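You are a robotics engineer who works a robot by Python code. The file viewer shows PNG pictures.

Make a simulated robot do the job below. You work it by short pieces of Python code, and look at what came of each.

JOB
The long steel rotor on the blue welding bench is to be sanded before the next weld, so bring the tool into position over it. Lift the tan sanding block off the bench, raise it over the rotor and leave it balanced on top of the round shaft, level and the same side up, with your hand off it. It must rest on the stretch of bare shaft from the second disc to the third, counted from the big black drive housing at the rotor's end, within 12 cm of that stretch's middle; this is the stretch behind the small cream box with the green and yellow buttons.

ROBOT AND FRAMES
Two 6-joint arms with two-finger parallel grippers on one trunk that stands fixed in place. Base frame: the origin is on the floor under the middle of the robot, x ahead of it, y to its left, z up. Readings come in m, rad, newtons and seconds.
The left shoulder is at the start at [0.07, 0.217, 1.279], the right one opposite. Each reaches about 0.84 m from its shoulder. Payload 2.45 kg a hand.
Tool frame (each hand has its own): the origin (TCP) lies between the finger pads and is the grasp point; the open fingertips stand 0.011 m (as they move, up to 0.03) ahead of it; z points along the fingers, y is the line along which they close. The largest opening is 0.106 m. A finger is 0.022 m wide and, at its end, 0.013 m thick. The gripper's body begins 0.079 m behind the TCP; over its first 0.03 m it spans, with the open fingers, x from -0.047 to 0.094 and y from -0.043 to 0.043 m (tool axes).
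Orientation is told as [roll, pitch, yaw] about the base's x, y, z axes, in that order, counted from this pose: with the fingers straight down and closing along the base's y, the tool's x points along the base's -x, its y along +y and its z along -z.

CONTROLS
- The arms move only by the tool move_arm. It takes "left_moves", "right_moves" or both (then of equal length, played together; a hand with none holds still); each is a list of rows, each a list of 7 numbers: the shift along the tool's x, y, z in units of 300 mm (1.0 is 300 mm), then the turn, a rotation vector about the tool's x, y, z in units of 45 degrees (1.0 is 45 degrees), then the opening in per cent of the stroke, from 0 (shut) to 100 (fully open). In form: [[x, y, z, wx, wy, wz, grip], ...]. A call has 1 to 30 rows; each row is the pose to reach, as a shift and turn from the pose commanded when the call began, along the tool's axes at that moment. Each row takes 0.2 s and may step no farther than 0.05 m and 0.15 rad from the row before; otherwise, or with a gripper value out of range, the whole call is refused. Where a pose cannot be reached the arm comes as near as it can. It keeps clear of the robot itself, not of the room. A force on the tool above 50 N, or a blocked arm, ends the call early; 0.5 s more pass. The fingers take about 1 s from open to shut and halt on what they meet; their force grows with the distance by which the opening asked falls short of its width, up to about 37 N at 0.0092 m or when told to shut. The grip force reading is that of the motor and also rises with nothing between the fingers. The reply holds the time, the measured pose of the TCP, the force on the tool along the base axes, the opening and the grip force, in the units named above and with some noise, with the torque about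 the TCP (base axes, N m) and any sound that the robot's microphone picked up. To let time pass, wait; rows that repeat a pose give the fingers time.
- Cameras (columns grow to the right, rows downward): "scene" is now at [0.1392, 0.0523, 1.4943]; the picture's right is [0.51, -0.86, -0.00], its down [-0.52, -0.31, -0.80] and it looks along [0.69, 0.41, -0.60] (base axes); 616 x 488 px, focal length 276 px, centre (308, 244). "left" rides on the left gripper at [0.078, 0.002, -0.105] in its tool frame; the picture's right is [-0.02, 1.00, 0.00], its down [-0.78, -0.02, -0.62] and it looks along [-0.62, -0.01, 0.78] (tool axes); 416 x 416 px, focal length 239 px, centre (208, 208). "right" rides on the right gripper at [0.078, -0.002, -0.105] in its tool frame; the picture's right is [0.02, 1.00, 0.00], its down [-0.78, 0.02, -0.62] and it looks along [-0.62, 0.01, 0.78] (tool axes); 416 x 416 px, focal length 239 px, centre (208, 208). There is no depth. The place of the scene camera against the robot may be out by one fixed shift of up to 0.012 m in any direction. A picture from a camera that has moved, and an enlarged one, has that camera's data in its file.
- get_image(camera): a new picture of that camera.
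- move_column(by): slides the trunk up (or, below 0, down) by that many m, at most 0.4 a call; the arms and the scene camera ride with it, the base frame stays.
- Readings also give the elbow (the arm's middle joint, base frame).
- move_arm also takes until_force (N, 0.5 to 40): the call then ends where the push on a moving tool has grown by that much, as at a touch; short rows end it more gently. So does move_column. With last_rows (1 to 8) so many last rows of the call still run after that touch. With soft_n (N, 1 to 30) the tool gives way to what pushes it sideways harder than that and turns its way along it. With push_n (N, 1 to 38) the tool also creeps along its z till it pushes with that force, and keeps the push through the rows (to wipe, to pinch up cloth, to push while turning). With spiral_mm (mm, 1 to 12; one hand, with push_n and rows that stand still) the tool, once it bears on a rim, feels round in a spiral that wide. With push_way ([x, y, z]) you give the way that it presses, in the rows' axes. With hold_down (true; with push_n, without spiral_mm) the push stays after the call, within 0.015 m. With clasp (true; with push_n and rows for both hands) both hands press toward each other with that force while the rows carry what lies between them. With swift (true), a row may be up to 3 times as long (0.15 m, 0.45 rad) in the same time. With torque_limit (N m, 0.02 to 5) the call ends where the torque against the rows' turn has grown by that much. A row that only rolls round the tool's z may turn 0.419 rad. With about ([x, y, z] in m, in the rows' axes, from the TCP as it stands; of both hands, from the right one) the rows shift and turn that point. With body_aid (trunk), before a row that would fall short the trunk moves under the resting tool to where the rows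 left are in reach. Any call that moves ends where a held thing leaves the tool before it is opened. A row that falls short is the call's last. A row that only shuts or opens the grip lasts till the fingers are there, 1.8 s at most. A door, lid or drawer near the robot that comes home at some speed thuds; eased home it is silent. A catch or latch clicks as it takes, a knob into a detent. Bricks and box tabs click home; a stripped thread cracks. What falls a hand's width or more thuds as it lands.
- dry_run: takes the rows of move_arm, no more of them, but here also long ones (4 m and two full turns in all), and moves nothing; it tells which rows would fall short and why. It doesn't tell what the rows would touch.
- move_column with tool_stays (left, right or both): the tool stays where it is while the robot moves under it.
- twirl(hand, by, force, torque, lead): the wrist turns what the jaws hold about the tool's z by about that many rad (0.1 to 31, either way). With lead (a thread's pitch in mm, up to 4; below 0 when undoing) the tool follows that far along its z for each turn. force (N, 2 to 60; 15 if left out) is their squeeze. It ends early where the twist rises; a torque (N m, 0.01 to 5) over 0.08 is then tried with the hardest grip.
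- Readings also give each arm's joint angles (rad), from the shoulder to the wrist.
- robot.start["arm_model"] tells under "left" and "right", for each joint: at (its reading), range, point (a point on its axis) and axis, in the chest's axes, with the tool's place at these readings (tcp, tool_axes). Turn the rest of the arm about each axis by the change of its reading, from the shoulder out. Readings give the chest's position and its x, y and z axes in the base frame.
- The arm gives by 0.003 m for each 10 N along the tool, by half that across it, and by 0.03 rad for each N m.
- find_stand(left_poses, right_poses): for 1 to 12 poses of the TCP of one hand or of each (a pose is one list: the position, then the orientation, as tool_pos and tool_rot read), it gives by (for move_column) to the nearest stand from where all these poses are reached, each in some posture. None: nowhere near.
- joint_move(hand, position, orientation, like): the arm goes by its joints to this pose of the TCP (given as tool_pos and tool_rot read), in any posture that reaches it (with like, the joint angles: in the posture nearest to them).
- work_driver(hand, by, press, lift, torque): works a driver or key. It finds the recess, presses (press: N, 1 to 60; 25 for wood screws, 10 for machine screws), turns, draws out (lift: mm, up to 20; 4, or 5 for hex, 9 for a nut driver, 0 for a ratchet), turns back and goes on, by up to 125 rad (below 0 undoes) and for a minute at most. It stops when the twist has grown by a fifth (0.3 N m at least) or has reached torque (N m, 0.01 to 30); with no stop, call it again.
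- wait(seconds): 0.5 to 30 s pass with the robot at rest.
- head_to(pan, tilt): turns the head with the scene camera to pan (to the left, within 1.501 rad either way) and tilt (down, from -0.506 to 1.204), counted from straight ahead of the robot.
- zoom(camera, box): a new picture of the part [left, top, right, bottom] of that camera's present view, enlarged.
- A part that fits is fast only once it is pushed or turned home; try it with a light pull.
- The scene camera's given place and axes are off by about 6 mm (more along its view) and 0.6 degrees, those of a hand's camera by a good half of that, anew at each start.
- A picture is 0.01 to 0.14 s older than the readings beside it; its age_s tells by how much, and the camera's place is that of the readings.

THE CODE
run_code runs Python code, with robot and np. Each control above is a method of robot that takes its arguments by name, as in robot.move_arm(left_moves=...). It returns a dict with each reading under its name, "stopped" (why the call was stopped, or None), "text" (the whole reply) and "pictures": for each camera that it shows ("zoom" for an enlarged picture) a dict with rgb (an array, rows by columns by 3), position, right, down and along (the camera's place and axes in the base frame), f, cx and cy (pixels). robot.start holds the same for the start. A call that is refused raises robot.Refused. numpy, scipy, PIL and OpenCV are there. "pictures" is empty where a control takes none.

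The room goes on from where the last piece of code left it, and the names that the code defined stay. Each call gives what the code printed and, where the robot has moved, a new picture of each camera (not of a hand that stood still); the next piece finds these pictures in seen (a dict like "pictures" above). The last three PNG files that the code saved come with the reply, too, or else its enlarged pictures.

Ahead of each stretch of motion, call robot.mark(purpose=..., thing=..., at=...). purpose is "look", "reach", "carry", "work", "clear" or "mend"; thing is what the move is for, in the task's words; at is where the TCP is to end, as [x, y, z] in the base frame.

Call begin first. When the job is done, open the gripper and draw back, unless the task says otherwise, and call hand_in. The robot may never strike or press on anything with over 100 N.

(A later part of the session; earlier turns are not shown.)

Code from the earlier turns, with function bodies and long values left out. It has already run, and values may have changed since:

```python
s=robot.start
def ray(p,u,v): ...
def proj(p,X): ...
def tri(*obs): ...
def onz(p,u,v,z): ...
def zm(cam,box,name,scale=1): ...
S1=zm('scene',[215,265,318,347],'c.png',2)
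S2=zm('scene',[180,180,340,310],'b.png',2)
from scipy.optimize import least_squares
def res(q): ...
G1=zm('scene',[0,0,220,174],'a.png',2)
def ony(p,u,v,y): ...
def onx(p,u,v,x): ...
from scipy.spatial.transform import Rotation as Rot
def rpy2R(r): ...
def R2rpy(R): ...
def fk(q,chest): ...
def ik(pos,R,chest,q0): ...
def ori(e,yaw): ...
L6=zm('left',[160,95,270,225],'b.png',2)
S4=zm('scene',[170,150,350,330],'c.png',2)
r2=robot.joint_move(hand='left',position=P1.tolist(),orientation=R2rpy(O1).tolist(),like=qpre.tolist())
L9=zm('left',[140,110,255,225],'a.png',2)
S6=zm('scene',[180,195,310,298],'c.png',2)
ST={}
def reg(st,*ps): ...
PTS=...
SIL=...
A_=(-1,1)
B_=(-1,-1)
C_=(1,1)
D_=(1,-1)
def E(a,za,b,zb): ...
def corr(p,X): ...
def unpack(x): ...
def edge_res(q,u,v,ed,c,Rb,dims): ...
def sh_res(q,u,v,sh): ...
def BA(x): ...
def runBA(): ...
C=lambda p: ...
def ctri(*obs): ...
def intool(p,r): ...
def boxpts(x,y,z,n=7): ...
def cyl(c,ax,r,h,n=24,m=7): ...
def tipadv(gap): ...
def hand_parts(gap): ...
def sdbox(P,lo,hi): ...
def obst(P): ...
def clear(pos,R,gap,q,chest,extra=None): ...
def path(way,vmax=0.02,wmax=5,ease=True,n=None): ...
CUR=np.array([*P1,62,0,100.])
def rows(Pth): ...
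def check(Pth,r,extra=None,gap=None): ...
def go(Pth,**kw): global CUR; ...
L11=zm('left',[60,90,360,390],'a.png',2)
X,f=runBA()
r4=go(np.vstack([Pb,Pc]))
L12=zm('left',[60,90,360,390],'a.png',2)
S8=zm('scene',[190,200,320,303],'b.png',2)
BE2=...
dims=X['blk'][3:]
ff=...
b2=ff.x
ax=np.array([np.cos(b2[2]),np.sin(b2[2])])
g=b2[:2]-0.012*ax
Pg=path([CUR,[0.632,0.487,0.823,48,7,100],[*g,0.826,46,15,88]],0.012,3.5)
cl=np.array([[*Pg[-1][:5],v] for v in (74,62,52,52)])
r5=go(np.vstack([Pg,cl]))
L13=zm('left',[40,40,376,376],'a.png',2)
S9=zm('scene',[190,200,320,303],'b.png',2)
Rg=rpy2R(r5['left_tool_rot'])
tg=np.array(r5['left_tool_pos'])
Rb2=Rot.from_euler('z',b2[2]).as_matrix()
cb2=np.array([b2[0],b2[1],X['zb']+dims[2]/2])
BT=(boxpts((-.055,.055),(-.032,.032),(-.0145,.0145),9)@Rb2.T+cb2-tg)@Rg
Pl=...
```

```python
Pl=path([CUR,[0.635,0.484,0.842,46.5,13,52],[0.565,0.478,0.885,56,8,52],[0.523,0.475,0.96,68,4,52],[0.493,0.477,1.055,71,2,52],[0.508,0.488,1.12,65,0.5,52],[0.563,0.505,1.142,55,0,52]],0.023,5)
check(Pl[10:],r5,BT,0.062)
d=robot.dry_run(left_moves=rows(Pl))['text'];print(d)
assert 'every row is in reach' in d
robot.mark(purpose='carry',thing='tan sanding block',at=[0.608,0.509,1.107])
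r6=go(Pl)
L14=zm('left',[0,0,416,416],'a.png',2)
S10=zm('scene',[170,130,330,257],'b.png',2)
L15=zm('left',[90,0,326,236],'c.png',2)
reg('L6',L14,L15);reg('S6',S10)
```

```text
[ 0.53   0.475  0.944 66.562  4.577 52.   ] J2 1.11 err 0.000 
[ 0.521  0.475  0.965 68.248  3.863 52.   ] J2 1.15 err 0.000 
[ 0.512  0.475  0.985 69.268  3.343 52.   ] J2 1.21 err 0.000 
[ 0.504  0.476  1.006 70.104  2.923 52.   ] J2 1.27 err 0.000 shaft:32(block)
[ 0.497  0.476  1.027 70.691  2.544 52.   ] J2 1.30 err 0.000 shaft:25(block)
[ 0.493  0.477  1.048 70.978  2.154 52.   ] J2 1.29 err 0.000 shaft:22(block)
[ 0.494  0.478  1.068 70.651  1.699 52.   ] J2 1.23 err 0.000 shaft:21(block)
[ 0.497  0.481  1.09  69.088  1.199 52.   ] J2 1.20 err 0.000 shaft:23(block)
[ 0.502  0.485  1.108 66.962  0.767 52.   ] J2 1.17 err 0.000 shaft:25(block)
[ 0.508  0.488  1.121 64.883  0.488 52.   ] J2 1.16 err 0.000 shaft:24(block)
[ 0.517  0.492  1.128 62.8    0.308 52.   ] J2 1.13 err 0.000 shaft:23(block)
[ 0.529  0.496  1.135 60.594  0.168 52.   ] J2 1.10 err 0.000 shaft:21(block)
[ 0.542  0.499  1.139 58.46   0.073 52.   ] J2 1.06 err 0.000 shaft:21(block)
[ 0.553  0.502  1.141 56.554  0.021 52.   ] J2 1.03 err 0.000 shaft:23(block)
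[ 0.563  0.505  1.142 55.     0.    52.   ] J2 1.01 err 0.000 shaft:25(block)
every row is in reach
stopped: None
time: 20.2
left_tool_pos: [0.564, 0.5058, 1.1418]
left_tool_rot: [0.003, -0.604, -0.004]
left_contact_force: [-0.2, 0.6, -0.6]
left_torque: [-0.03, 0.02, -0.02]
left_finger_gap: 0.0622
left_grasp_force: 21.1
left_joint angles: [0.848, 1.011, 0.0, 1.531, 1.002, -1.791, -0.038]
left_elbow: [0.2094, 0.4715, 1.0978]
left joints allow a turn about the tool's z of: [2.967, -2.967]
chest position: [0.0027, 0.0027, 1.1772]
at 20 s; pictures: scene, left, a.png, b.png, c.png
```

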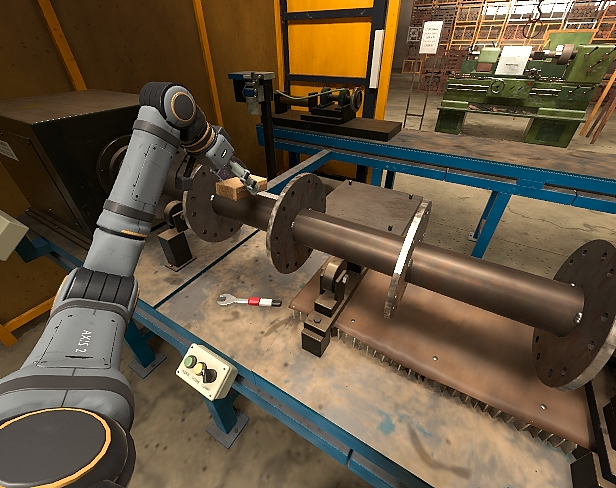

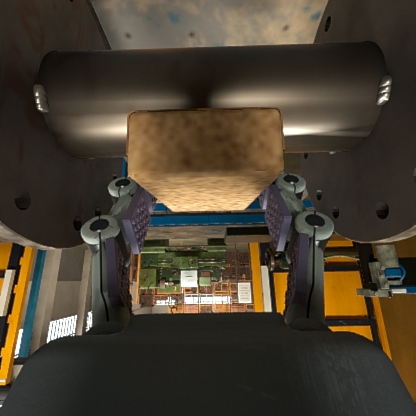

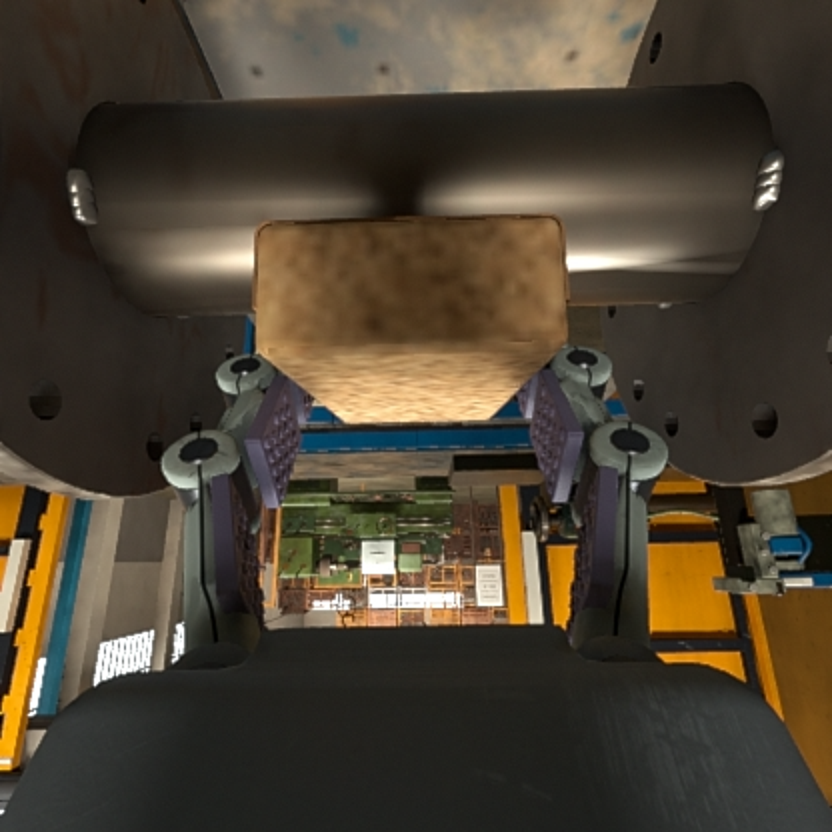

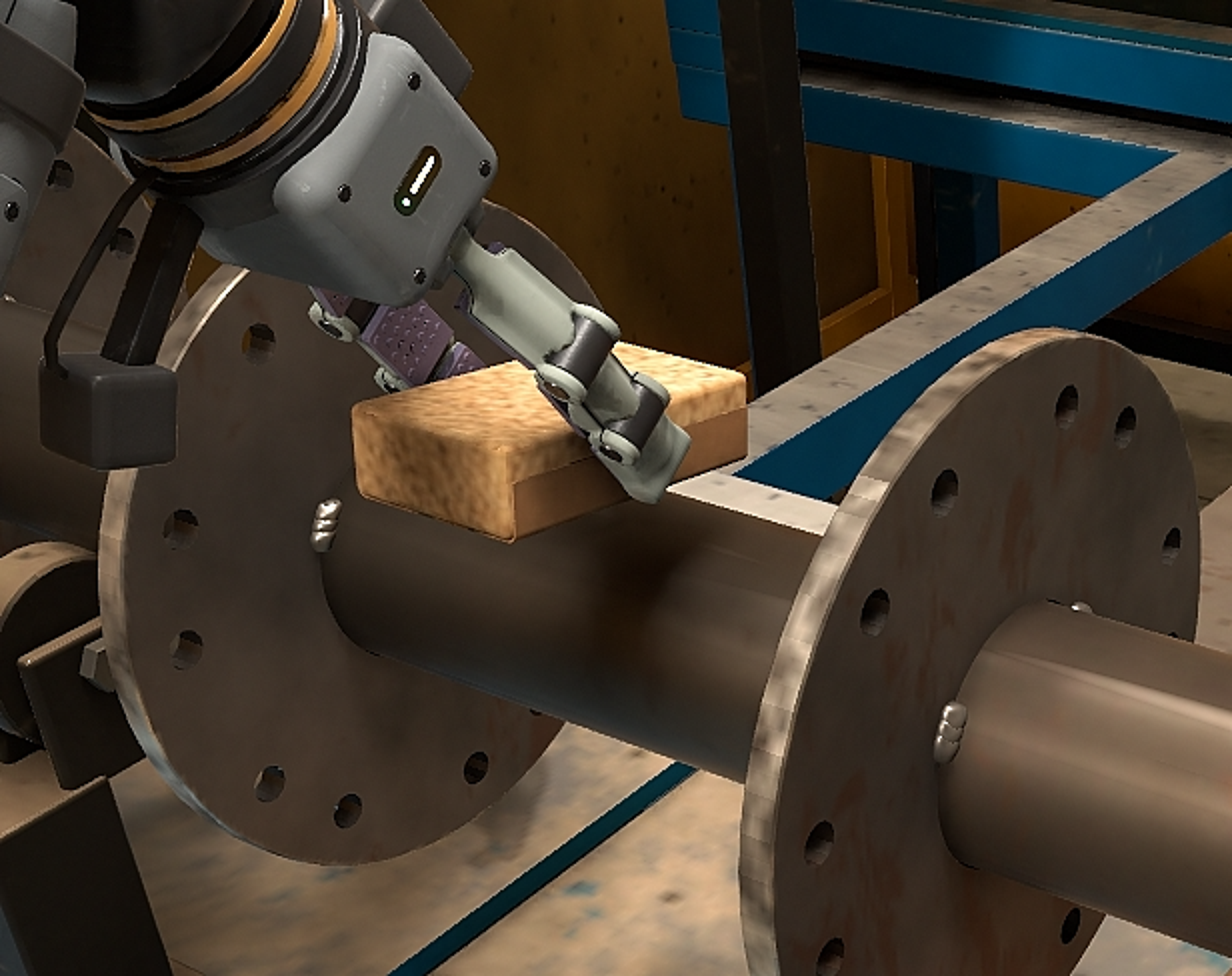

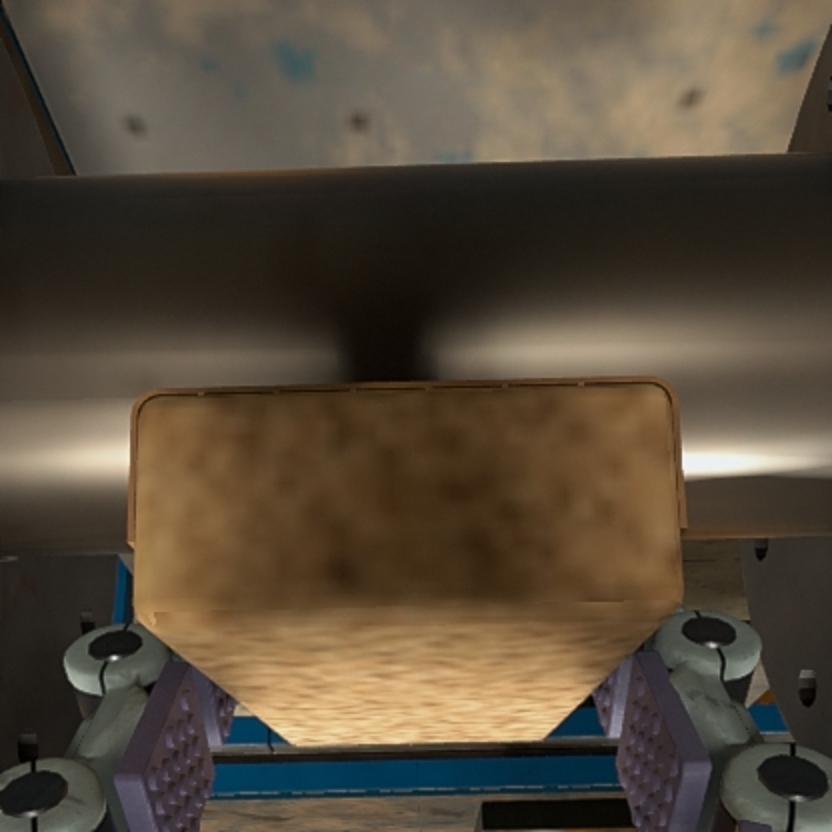

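```python
S11=zm('scene',[195,155,298,237],'a.png',2)
L16=zm('left',[20,30,170,180],'b.png',2)
L17=zm('left',[260,30,410,180],'c.png',2)
reg('L6',L16,L17);reg('S6',S11)
for p in (L14,L15,L16,S10,S11): print(np.array(p['position']),np.array(p['along']),p['f'],p['cx'],p['cy'])
```

```text
[0.4402 0.5082 1.1827] [ 0.9562 -0.0152 -0.2924] 477.8 416.0 416.0
[0.4402 0.5082 1.1827] [ 0.9562 -0.0152 -0.2924] 842.2 416.0 733.2
[0.4402 0.5082 1.1827] [ 0.9562 -0.0152 -0.2924] 1325.0 1042.8 987.4
[0.1403 0.0526 1.3939] [ 0.6868  0.4073 -0.602 ] 2119.4 1061.8 876.0
[0.1403 0.0526 1.3939] [ 0.6868  0.4073 -0.602 ] 3282.4 1348.0 1059.4
at 20 s; pictures: a.png, b.png, c.png
```

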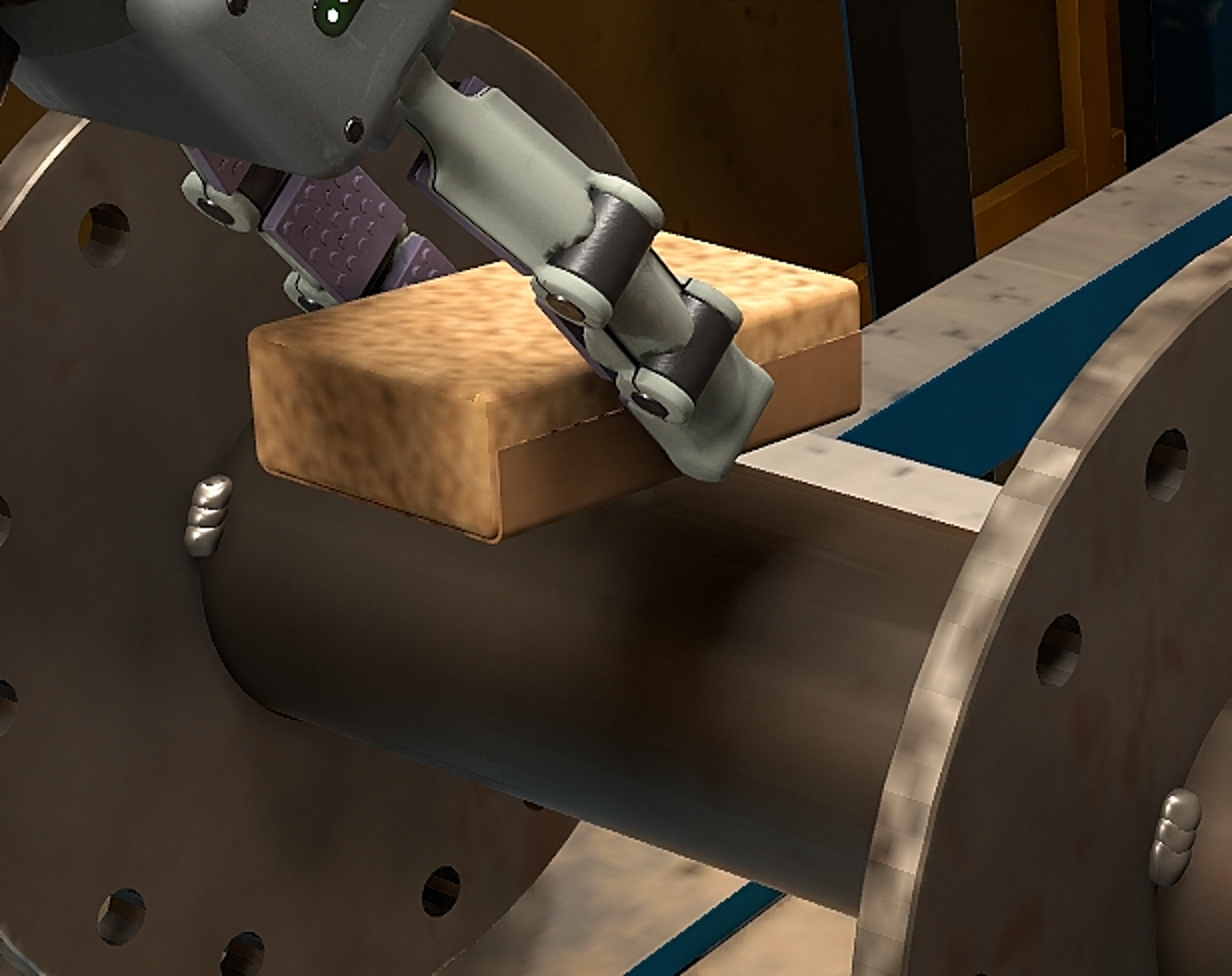

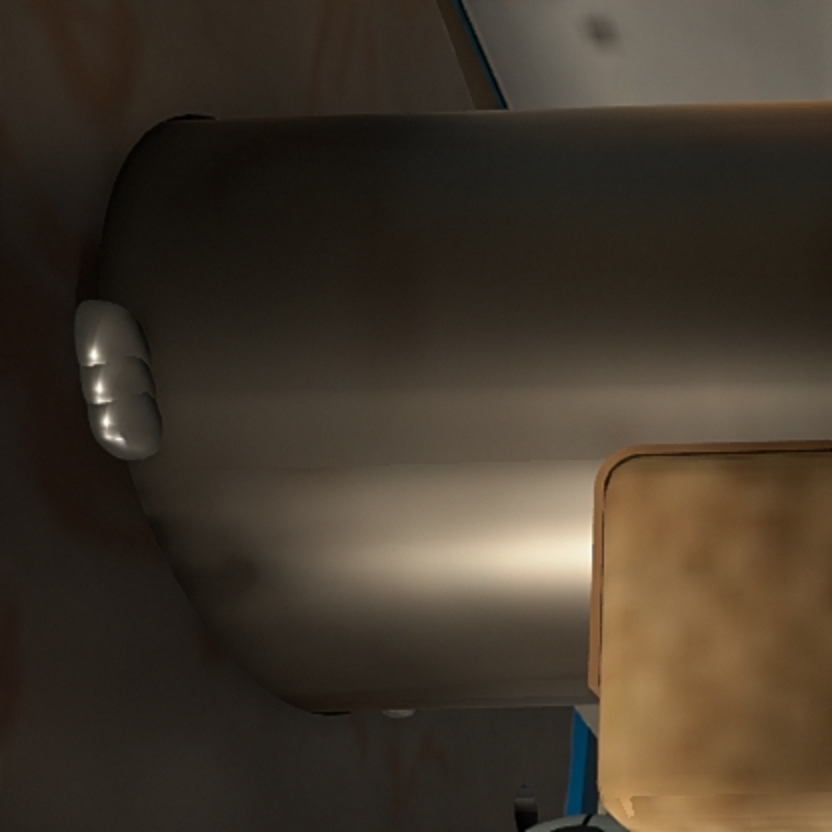

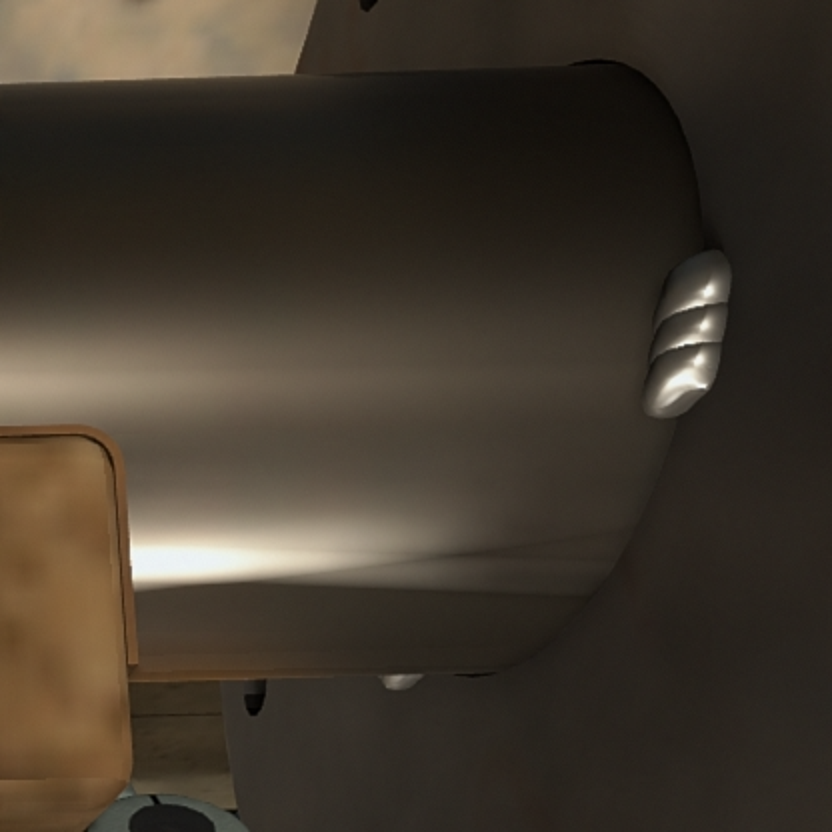

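```python
PTS['weld'][1].extend([(L17,688,333),(S11,208,516)])
PTS['h5'][1].append((L14,765,420));PTS['h6'][1].append((L14,671,424));PTS['h7'][1].append((L15,808,688))
PTS['h4'][1].append((S11,103,235));PTS['h1'][1].append((S11,121,917));PTS['h0'][1].append((S10,347,811))
PTS['spot4'][1].append((L16,600,31))
PTS['spot5']=(0,[(L15,689,98),(L6,712,650),(S1,541,29),(S4,599,524)])
PTS['k1']=(None,[(L14,199,451),(S11,565,309)]);PTS['k2']=(None,[(L15,114,645),(S11,650,404)]);PTS['k3']=(None,[(L15,792,777),(S11,214,211)])
SIL+=[(L16,300,115.5),(L16,600,106.5),(L15,400,166),(L17,100,81.5),(L17,500,68),(L16,450,709),(L16,570,705.5),(L17,180,680.5),(L17,350,676.5),(S11,770,470),(S11,960,527),(S11,620,835),(S11,830,907)]
PC0=[(L9,361,238,-1,1),(L9,734,519,1,1),(L11,413,208,-1,1),(L11,639,303,1,1)]
HELD=[dict(r=r6,pc=[(L16,588,687,-1,-1),(L17,139,663,-1,1),(S11,499,450,-1,-1),(S11,862,331,1,-1)],
 be=[(L15,135,580,E(B_,1,B_,-1)),(L15,683,570,E(A_,1,A_,-1)),(L15,320,746,E(D_,1,C_,1)),(L15,520,742,E(D_,1,C_,1)),(L15,260,724,E(B_,1,D_,1)),(L15,180,660,E(B_,1,D_,1)),(L15,570,717,E(A_,1,C_,1)),(L15,640,648,E(A_,1,C_,1)),
 (S11,250,365,E(A_,1,A_,-1)),(S11,859.5,310,E(D_,1,D_,-1)),(S11,280,320,E(A_,1,C_,1)),(S11,480,267,E(A_,1,C_,1)),(S11,690,238,E(D_,1,C_,1)),(S11,830,273.5,E(D_,1,C_,1))])]
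SCR=[(G1,s,[(573,100),(746,109),(646,307),(803,300)]),(S6,r2,[(566,606),(644,483),(627,664),(700,544)]),(S8,r4,[(622,717),(671,606),(678,737),(723,630)]),(S10,r6,[(345,193),(414,81),(420,275),(485,168)])]
def BA2(x,n0):
    X=unpack(x[:n0]);r=list(BA(x[:n0]));y=x[n0:];pp=y[:3];scr=y[3:15].reshape(4,3);H=y[15:].reshape(-1,6)
    b=X['blk'];c=np.array([b[0],b[1],X['zb']+b[5]/2]);Rb=Rot.from_euler('z',b[2]).as_matrix()
    for p,u,v,i,j in PC0: r+=list((proj(corr(p,X),c+Rb@np.array([i*pp[0]/2,j*pp[1]/2,pp[2]]))-[u,v])/1.5)
    for h,hp in zip(HELD,H):
        Rh=Rot.from_euler('xyz',hp[3:]).as_matrix()
        for p,u,v,i,j in h['pc']: r+=list((proj(corr(p,X),hp[:3]+Rh@np.array([i*pp[0]/2,j*pp[1]/2,pp[2]]))-[u,v])/1.5)
        for p,u,v,ed in h['be']: r.append(edge_res(corr(p,X),u,v,ed,hp[:3],Rh,b[3:])*p['f']/2)
    for p,rr,uv in SCR: r+=list(((proj(corr(p,X),scr@rpy2R(rr['left_tool_rot']).T+rr['left_tool_pos'])-uv)/4).ravel())
    return np.array(r)
def runBA2():
    x0=np.r_[X['L'],X['S'],X['zb'],X['sh'],X['blk'],np.zeros(6*len(ST)),np.concatenate([ctri(*o)[0] for h,o in PTS.values()])];n0=len(x0)
    y0=np.r_[0.108,0.064,0.004,[.0175,-.0406,-.1218,-.0165,-.0407,-.1218,.0177,-.041,-.09,-.0164,-.0408,-.09]]
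    for h in HELD: y0=np.r_[y0,np.array(h['r']['left_tool_pos'])+[0.01,0,-0.019],0,h['r']['left_tool_rot'][1]+0.765,0]
    f=least_squares(BA2,np.r_[x0,y0],x_scale=0.002,loss='soft_l1',args=(n0,),max_nfev=25)
    Xn=unpack(f.x[:n0]);cov=np.linalg.inv(f.jac.T@f.jac)
    print('rms',np.sqrt(np.mean(f.fun**2)),'max',np.sort(np.abs(f.fun))[-5:],np.argsort(np.abs(f.fun))[-5:],len(f.fun))
    for k in ('L','S','zb','sh','blk'): print(k,Xn[k])
    print('paper',f.x[n0:n0+3]);H=f.x[n0+15:].reshape(-1,6)
    for i,(h,hp) in enumerate(zip(HELD,H)):
        k=n0+15+6*i;Rt=rpy2R(h['r']['left_tool_rot'])
        print('held',hp[:3],np.degrees(hp[3:]),'dx to shaft',Xn['sh'][0]-hp[0],'+-',np.sqrt(cov[13,13]+cov[k,k]-2*cov[13,k]),'in tool',Rt.T@(hp[:3]-h['r']['left_tool_pos']),'level at tool rpy',np.degrees(R2rpy(Rot.from_euler('xyz',hp[3:]).as_matrix().T@Rt)))
    return Xn,H,f
for RE in (0.002,0.003):
    Xn,H,f=runBA2();print('cost',f.cost)
```

```text
rms 0.4281557060409731 max [1.2827 1.3094 1.3514 1.3605 1.4305] [249  26 325 366 253] 432
L [-0.0003  0.001  -0.0025  0.0004  0.0011  0.0045]
S [-0.0082 -0.0049 -0.0084  0.0073 -0.0071  0.0002]
zb 0.7934501395546475
sh [ 0.6206  1.03    0.0446 -0.0001]
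blk [0.6707 0.452  0.6469 0.109  0.0619 0.0289]
paper [0.1059 0.0635 0.0041]
held [0.5745 0.5053 1.1228] [-0.3053  9.066  -0.3884] dx to shaft 0.046106472381727936 +- 0.0009657014943648662 in tool [ 0.0021 -0.0005  0.0216] level at tool rpy [  0.5593 -43.6728  -0.1103]
cost 34.58751677975653
rms 0.42239386725542405 max [1.1777 1.2963 1.302  1.3477 1.4241] [366 249 356 325 253] 432
L [-0.0003  0.0009 -0.0024  0.0002  0.0012  0.0046]
S [-0.0081 -0.0047 -0.0083  0.0075 -0.0071  0.0002]
zb 0.793234276246374
sh [ 0.6208  1.0299  0.0446 -0.0001]
blk [0.6707 0.452  0.6467 0.1096 0.0625 0.0293]
paper [0.106  0.0635 0.004 ]
held [0.5746 0.5053 1.1227] [-0.2992  9.0895 -0.3723] dx to shaft 0.04612829942040397 +- 0.0009659473855254195 in tool [ 0.0021 -0.0005  0.0218] level at tool rpy [  0.5544 -43.6962  -0.1229]
cost 33.78934220671603
at 20 s; pictures: none, as the robot has not moved
```

```python
X=Xn
Ph=path([CUR,[0.594,0.508,1.132,48.5,0,52],[0.6068,0.509,1.112,46,0,52]],0.012,3)
check(Ph,r6,BT,0.062)
r7=go(np.vstack([Ph,Ph[-1:],Ph[-1:]]))
L18=zm('left',[0,0,230,230],'a.png',2)
L19=zm('left',[186,0,416,230],'b.png',2)
S12=zm('scene',[195,150,298,232],'c.png',2)
reg('L7',L18,L19);reg('S7',S12)
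```

```text
[ 0.569  0.506  1.142 53.746  0.    52.   ] J2 1.01 err 0.000 shaft:26(block)
[ 0.577  0.506  1.14  51.927  0.    52.   ] J2 1.00 err 0.000 shaft:27(block)
[ 0.587  0.507  1.136 50.012  0.    52.   ] J2 1.00 err 0.000 shaft:26(block)
[ 0.595  0.508  1.132 48.399  0.    52.   ] J2 1.00 err 0.000 shaft:23(block)
[ 0.601  0.509  1.125 47.184  0.    52.   ] J2 1.00 err 0.000 shaft:17(block)
[ 0.605  0.509  1.117 46.387  0.    52.   ] J2 1.00 err 0.000 shaft:10(block)
[ 0.607  0.509  1.112 46.     0.    52.   ] J2 1.01 err 0.000 shaft:4(block)
stopped: None
time: 22.1
left_tool_pos: [0.6068, 0.5085, 1.1116]
left_tool_rot: [-0.001, -0.769, -0.002]
left_contact_force: [0.6, -0.4, 0.0]
left_mean force: [0.73, -0.74, -0.76]
left_torque: [0.04, -0.02, -0.01]
left_finger_gap: 0.0622
left_grasp_force: 21.1
left_joint angles: [0.707, 1.018, 0.0, 1.522, 1.021, -1.484, -0.044]
left_elbow: [0.1947, 0.4692, 1.0781]
left joints allow a turn about the tool's z of: [2.967, -2.967]
chest position: [0.0025, 0.0028, 1.1772]
at 22 s; pictures: scene, left, a.png, b.png, c.png
```

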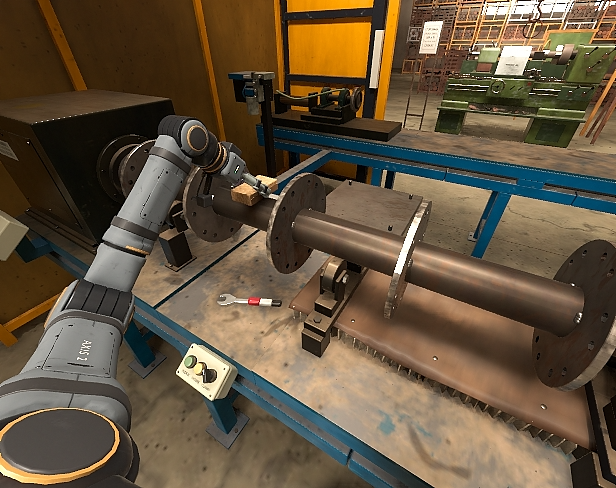

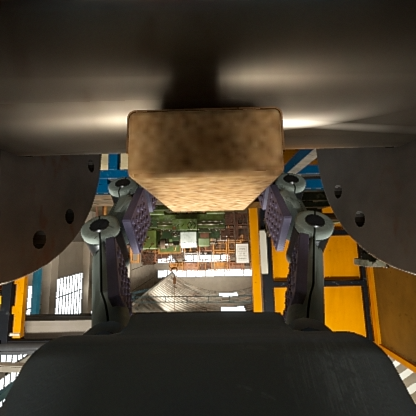

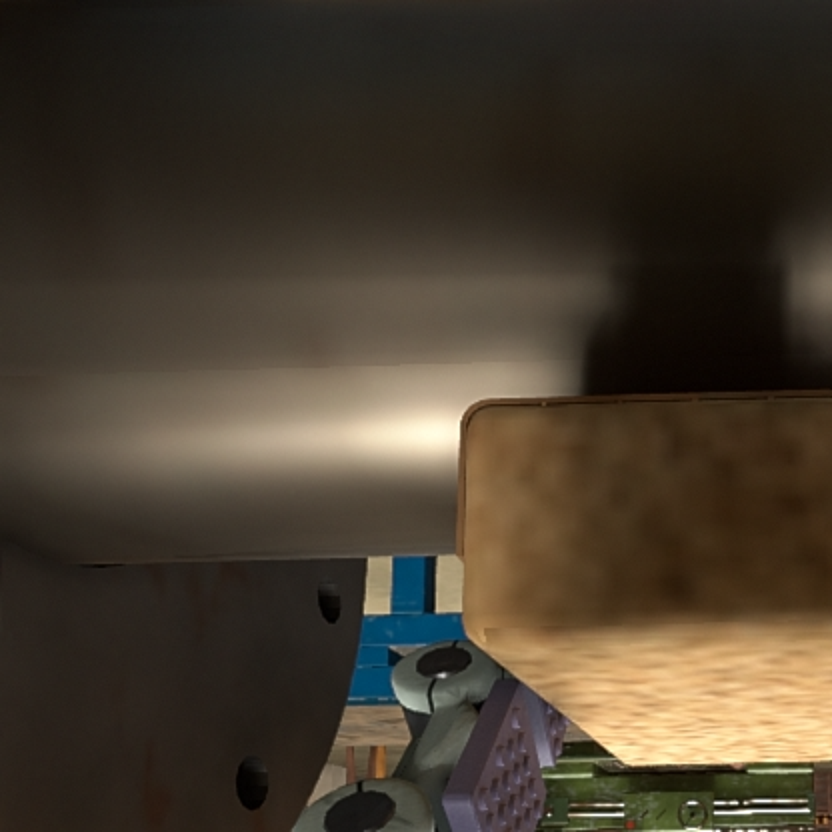

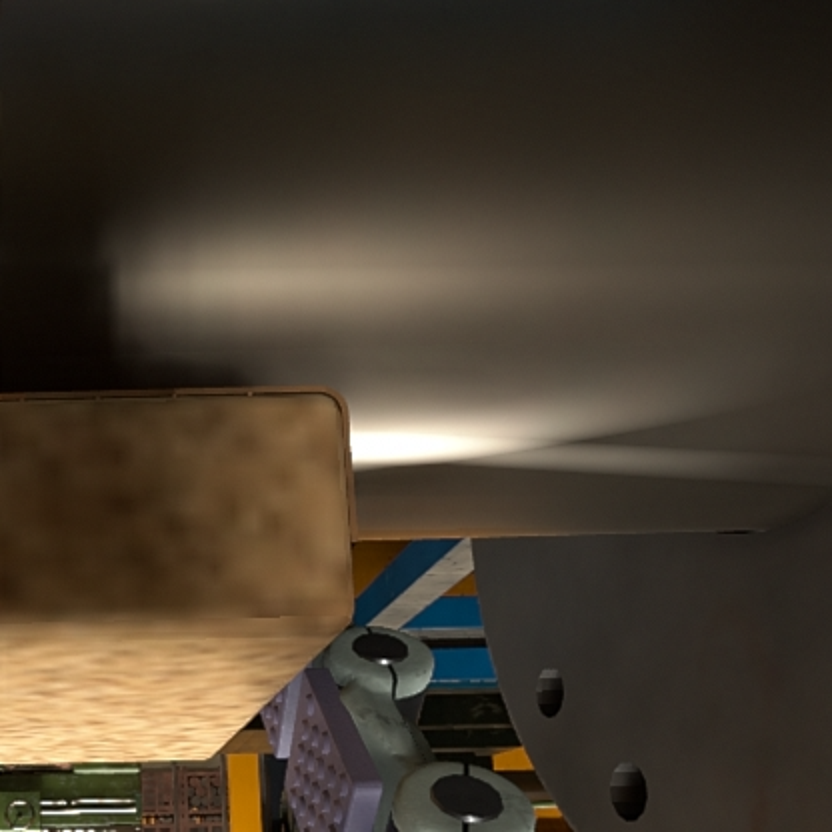

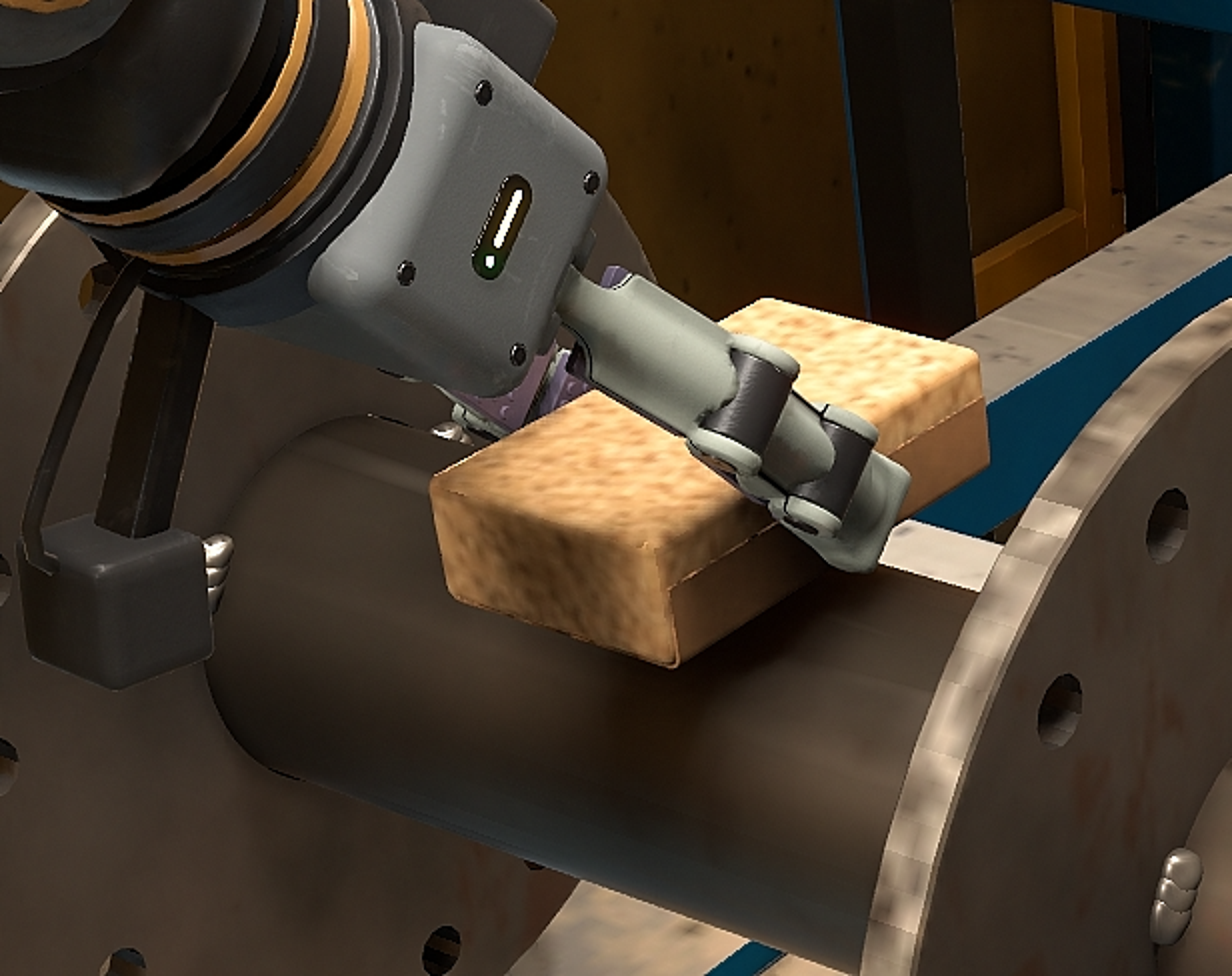

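```python
def moved(p,q):
    d=dict(p)
    for k in ('position','right','down','along','st'): d[k]=q[k]
    return d
mp={id(p):moved(p,L18) for p in (L14,L15,L16,L17)}
h0=HELD[0]
HELD.append(dict(r=r7,pc=[(mp[id(o[0])],*o[1:]) for o in h0['pc'] if id(o[0]) in mp]+[(S12,668,590,-1,-1),(S12,986,395,1,-1)],
 be=[(mp[id(o[0])],*o[1:]) for o in h0['be'] if id(o[0]) in mp]+[(S12,432.5,510,E(A_,1,A_,-1)),(S12,981.5,378,E(D_,1,D_,-1)),(S12,460,461,E(A_,1,C_,1)),(S12,580,396,E(A_,1,C_,1)),(S12,740,309.5,E(A_,1,C_,1)),(S12,800,304.5,E(D_,1,C_,1)),(S12,940,340,E(D_,1,C_,1))]))
SCR.append((S12,r7,[(406,273),(484,92),(518,353),(591,182)]))
PTS['h6'][1].append((L19,629,792));PTS['h7'][1].append((L19,550,692));PTS['h1'][1].append((S12,123,977))
PTS['k4']=(None,[(L18,359,809),(S12,716,461)]);PTS['k5']=(None,[(L18,443,661),(S12,802,520)])
PTS['s1']=(None,[(S11,441,891),(S12,442.5,951),(S2,444,562),(S4,464,433),(L14,655,47)])
SIL+=[(L18,200,561.5),(L18,450,555),(L19,380,540.5),(L19,650,534),(S12,900,569),(S12,970,590),(S12,622,895),(S12,832,967)]
RE=0.0027
Xn,H,f=runBA2()
print([(proj(corr(o[0],Xn),Xn['pts']['s1'])-o[1:]).round(1) for o in PTS['s1'][1]])
```

```text
rms 0.4693243319443711 max [1.3562 1.3738 1.401  2.7347 3.2493] [400 361 263 330 334] 507
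L [-0.0003  0.0023 -0.0028  0.001   0.001   0.0045]
S [-0.0072 -0.006  -0.0087  0.0073 -0.0081  0.0009]
zb 0.7947462236036864
sh [0.6204 1.0316 0.0445 0.0001]
blk [0.6706 0.4518 0.6474 0.1092 0.0623 0.0292]
paper [0.1058 0.0636 0.004 ]
held [0.5749 0.5051 1.1241] [-0.3194  9.072  -0.4304] dx to shaft 0.0455430751621243 +- 0.0007898379876756707 in tool [ 0.0011 -0.0007  0.0208] level at tool rpy [  0.5696 -43.6791  -0.0759]
held [0.6201 0.5083 1.0962] [-0.3396 -0.3314 -0.5948] dx to shaft 0.0003677436475825191 +- 0.0009187665439426767 in tool [ 0.0012 -0.0002  0.0203] level at tool rpy [  0.4164 -43.731    0.1527]
[array([-0.1,  0.6]), array([-0.7,  0.3]), array([ 0.4, -0.4]), array([ 0.1, -0.6]), array([-0.5,  0.8])]
at 22 s; pictures: none, as the robot has not moved
```

```python
start=CUR.copy()
Pd=np.array([[0.6071,0.509,z,46,0,52] for z in (1.1102,1.1088,1.1078,1.1071,1.1065,1.1059,1.1053,1.1047,1.1041,1.1035,1.1029)])
r8=go(Pd,until_force=2.5)
L20=zm('left',[0,0,230,230],'a.png',2)
S13=zm('scene',[195,150,298,232],'c.png',2)
reg('L8',L20);reg('S8',S13)
```

```text
stopped: stopped in row 10 (left hand): the force on the tool changed by as much as was asked; the commanded pose now lies on the row's line, as far along as the tool got
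time: 24.6
left_tool_pos: [0.6067, 0.5106, 1.1049]
left_tool_rot: [0.001, -0.769, -0.002]
left_contact_force: [-1.4, -0.8, 1.2]
left_torque: [-0.02, -0.01, 0.0]
left_finger_gap: 0.0622
left_grasp_force: 21.3
left_joint angles: [0.688, 1.025, 0.0, 1.522, 1.028, -1.464, -0.044]
left_elbow: [0.19, 0.4693, 1.0779]
left joints allow a turn about the tool's z of: [2.967, -2.967]
chest position: [0.0021, 0.0025, 1.1772]
stopped in row 10 (left hand): the force on the tool changed by as much as was asked; the commanded pose now lies on the row's line, as far along as the tool got
at 25 s; pictures: scene, left, a.png, c.png
```

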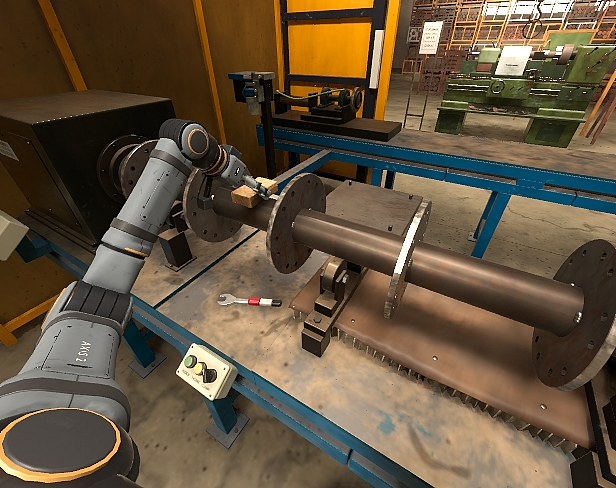

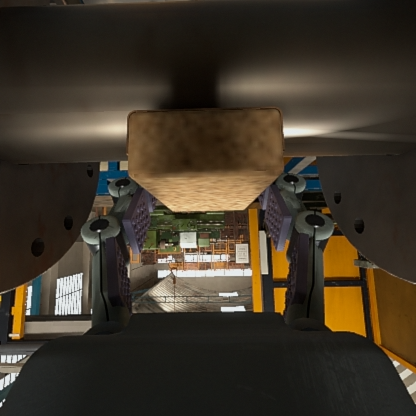

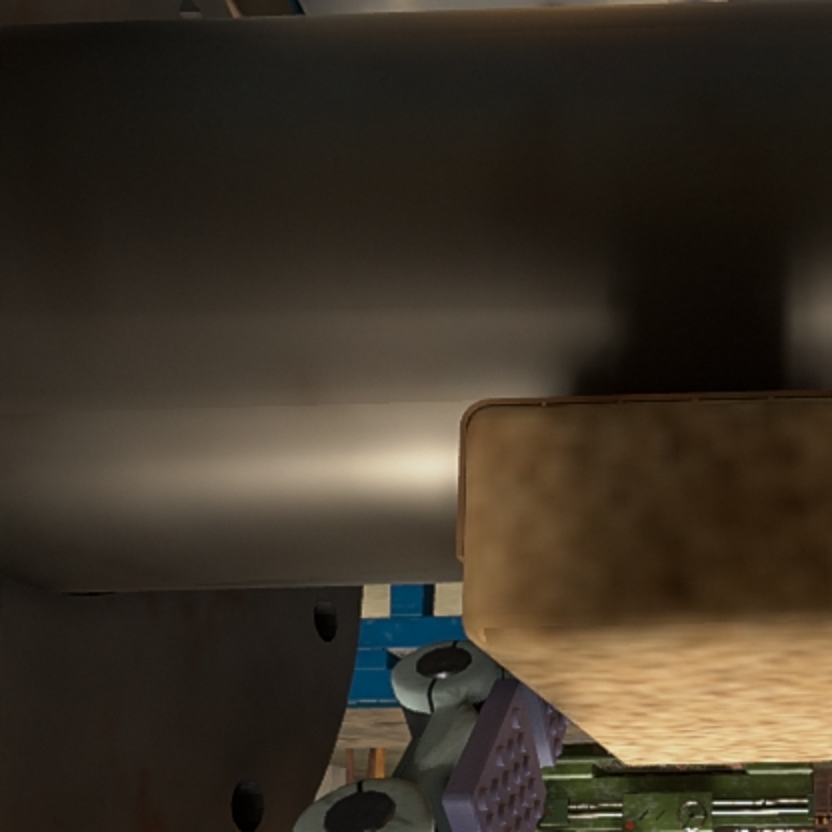

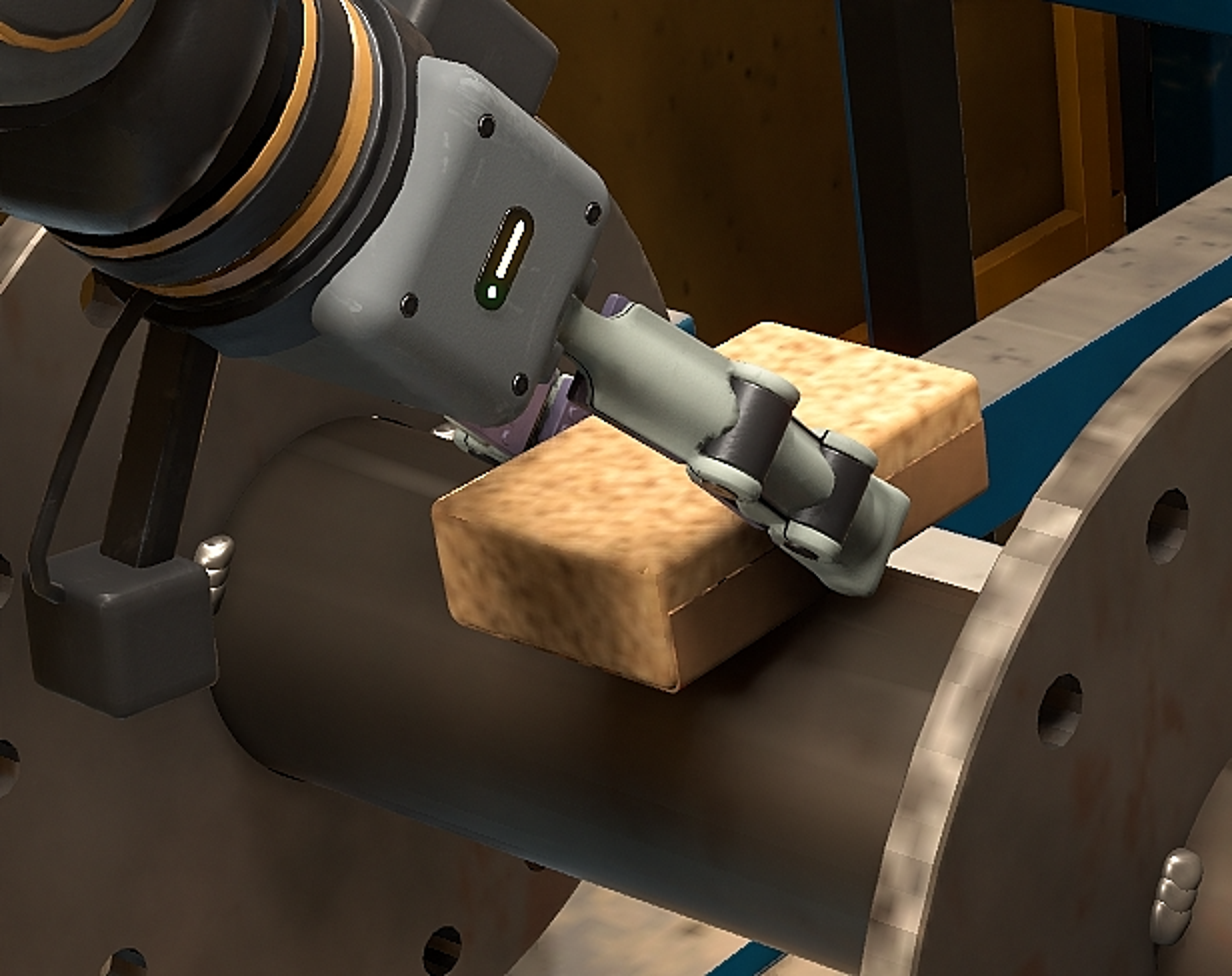

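```python
X=Xn
mp={id(p):moved(p,L20) for p in (L14,L15,L16,L17)}
HELD.append(dict(r=r8,pc=[(mp[id(o[0])],*o[1:]) for o in h0['pc'] if id(o[0]) in mp]+[(S13,669,615,-1,-1),(S13,985,418,1,-1)],
 be=[(mp[id(o[0])],*o[1:]) for o in h0['be'] if id(o[0]) in mp]+[(S13,435,536,E(A_,1,A_,-1)),(S13,980.5,401,E(D_,1,D_,-1)),(S13,462,487,E(A_,1,C_,1)),(S13,580,421,E(A_,1,C_,1)),(S13,800,328,E(D_,1,C_,1)),(S13,940,363.5,E(D_,1,C_,1))]))
SCR.append((S13,r8,[(408,304),(486,125),(519,384),(592,213)]))
SIL+=[(L20,100,21),(L20,350,14),(L20,600,7),(L20,200,589),(L20,450,582)]
Xn,H,f=runBA2()
print('gap',H[-1][2]-Xn['blk'][5]/2-Xn['sh'][1]-Xn['sh'][2])
```

```text
rms 0.4771483372699251 max [1.4042 1.4334 1.7136 2.9868 3.5729] [373 275  86 342 346] 554
L [-0.0002  0.0026 -0.0032  0.0011  0.0014  0.0038]
S [-0.0066 -0.0065 -0.0086  0.0071 -0.0089  0.0007]
zb 0.7951045972942087
sh [ 0.6209  1.0315  0.0446 -0.0006]
blk [0.6706 0.452  0.6481 0.1093 0.0623 0.0292]
paper [0.1058 0.0636 0.0041]
held [0.5751 0.5054 1.1242] [-0.3309  9.0765 -0.3888] dx to shaft 0.04585795540811577 +- 0.0007658404641659387 in tool [ 0.0009 -0.0004  0.0208] level at tool rpy [  0.5946 -43.6833  -0.1344]
held [0.6199 0.5084 1.0964] [-0.3632 -0.3532 -0.5398] dx to shaft 0.0010141444993702065 +- 0.0008479648828393161 in tool [ 0.0011 -0.0001  0.02  ] level at tool rpy [  0.4488 -43.7088   0.0755]
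held [0.6204 0.5097 1.0905] [-0.3445 -0.4669 -0.5088] dx to shaft 0.0005261364609682184 +- 0.0007809913578198408 in tool [ 0.0002 -0.0009  0.0199] level at tool rpy [  0.5374 -43.5949   0.0632]
gap -0.0001885485671553333
at 25 s; pictures: none, as the robot has not moved
```

```python
X=Xn
CUR=np.array([0.6071,0.509,1.105,46,0,52.])
robot.mark(purpose='clear',thing='tan sanding block',at=[0.53,0.5,1.23])
r9=go(np.array([[*CUR[:5],v] for v in (55.5,59,62.5,67,74,84)]))
L21=zm('left',[90,0,326,236],'a.png',2)
S14=zm('scene',[195,150,298,232],'c.png',2)
```

```text
stopped: None
time: 26.7
left_tool_pos: [0.607, 0.5107, 1.1044]
left_tool_rot: [-0.001, -0.762, 0.0]
left_contact_force: [0.1, -0.1, 0.0]
left_mean force: [-0.1, -0.25, 0.04]
left_torque: [-0.01, 0.01, 0.01]
left_finger_gap: 0.0893
left_grasp_force: 0.0
left_joint angles: [0.695, 1.019, 0.0, 1.517, 1.025, -1.473, -0.045]
left_elbow: [0.1921, 0.4679, 1.0789]
left joints allow a turn about the tool's z of: [2.967, -2.967]
chest position: [0.0024, 0.0027, 1.1772]
at 27 s; pictures: scene, left, a.png, c.png
```

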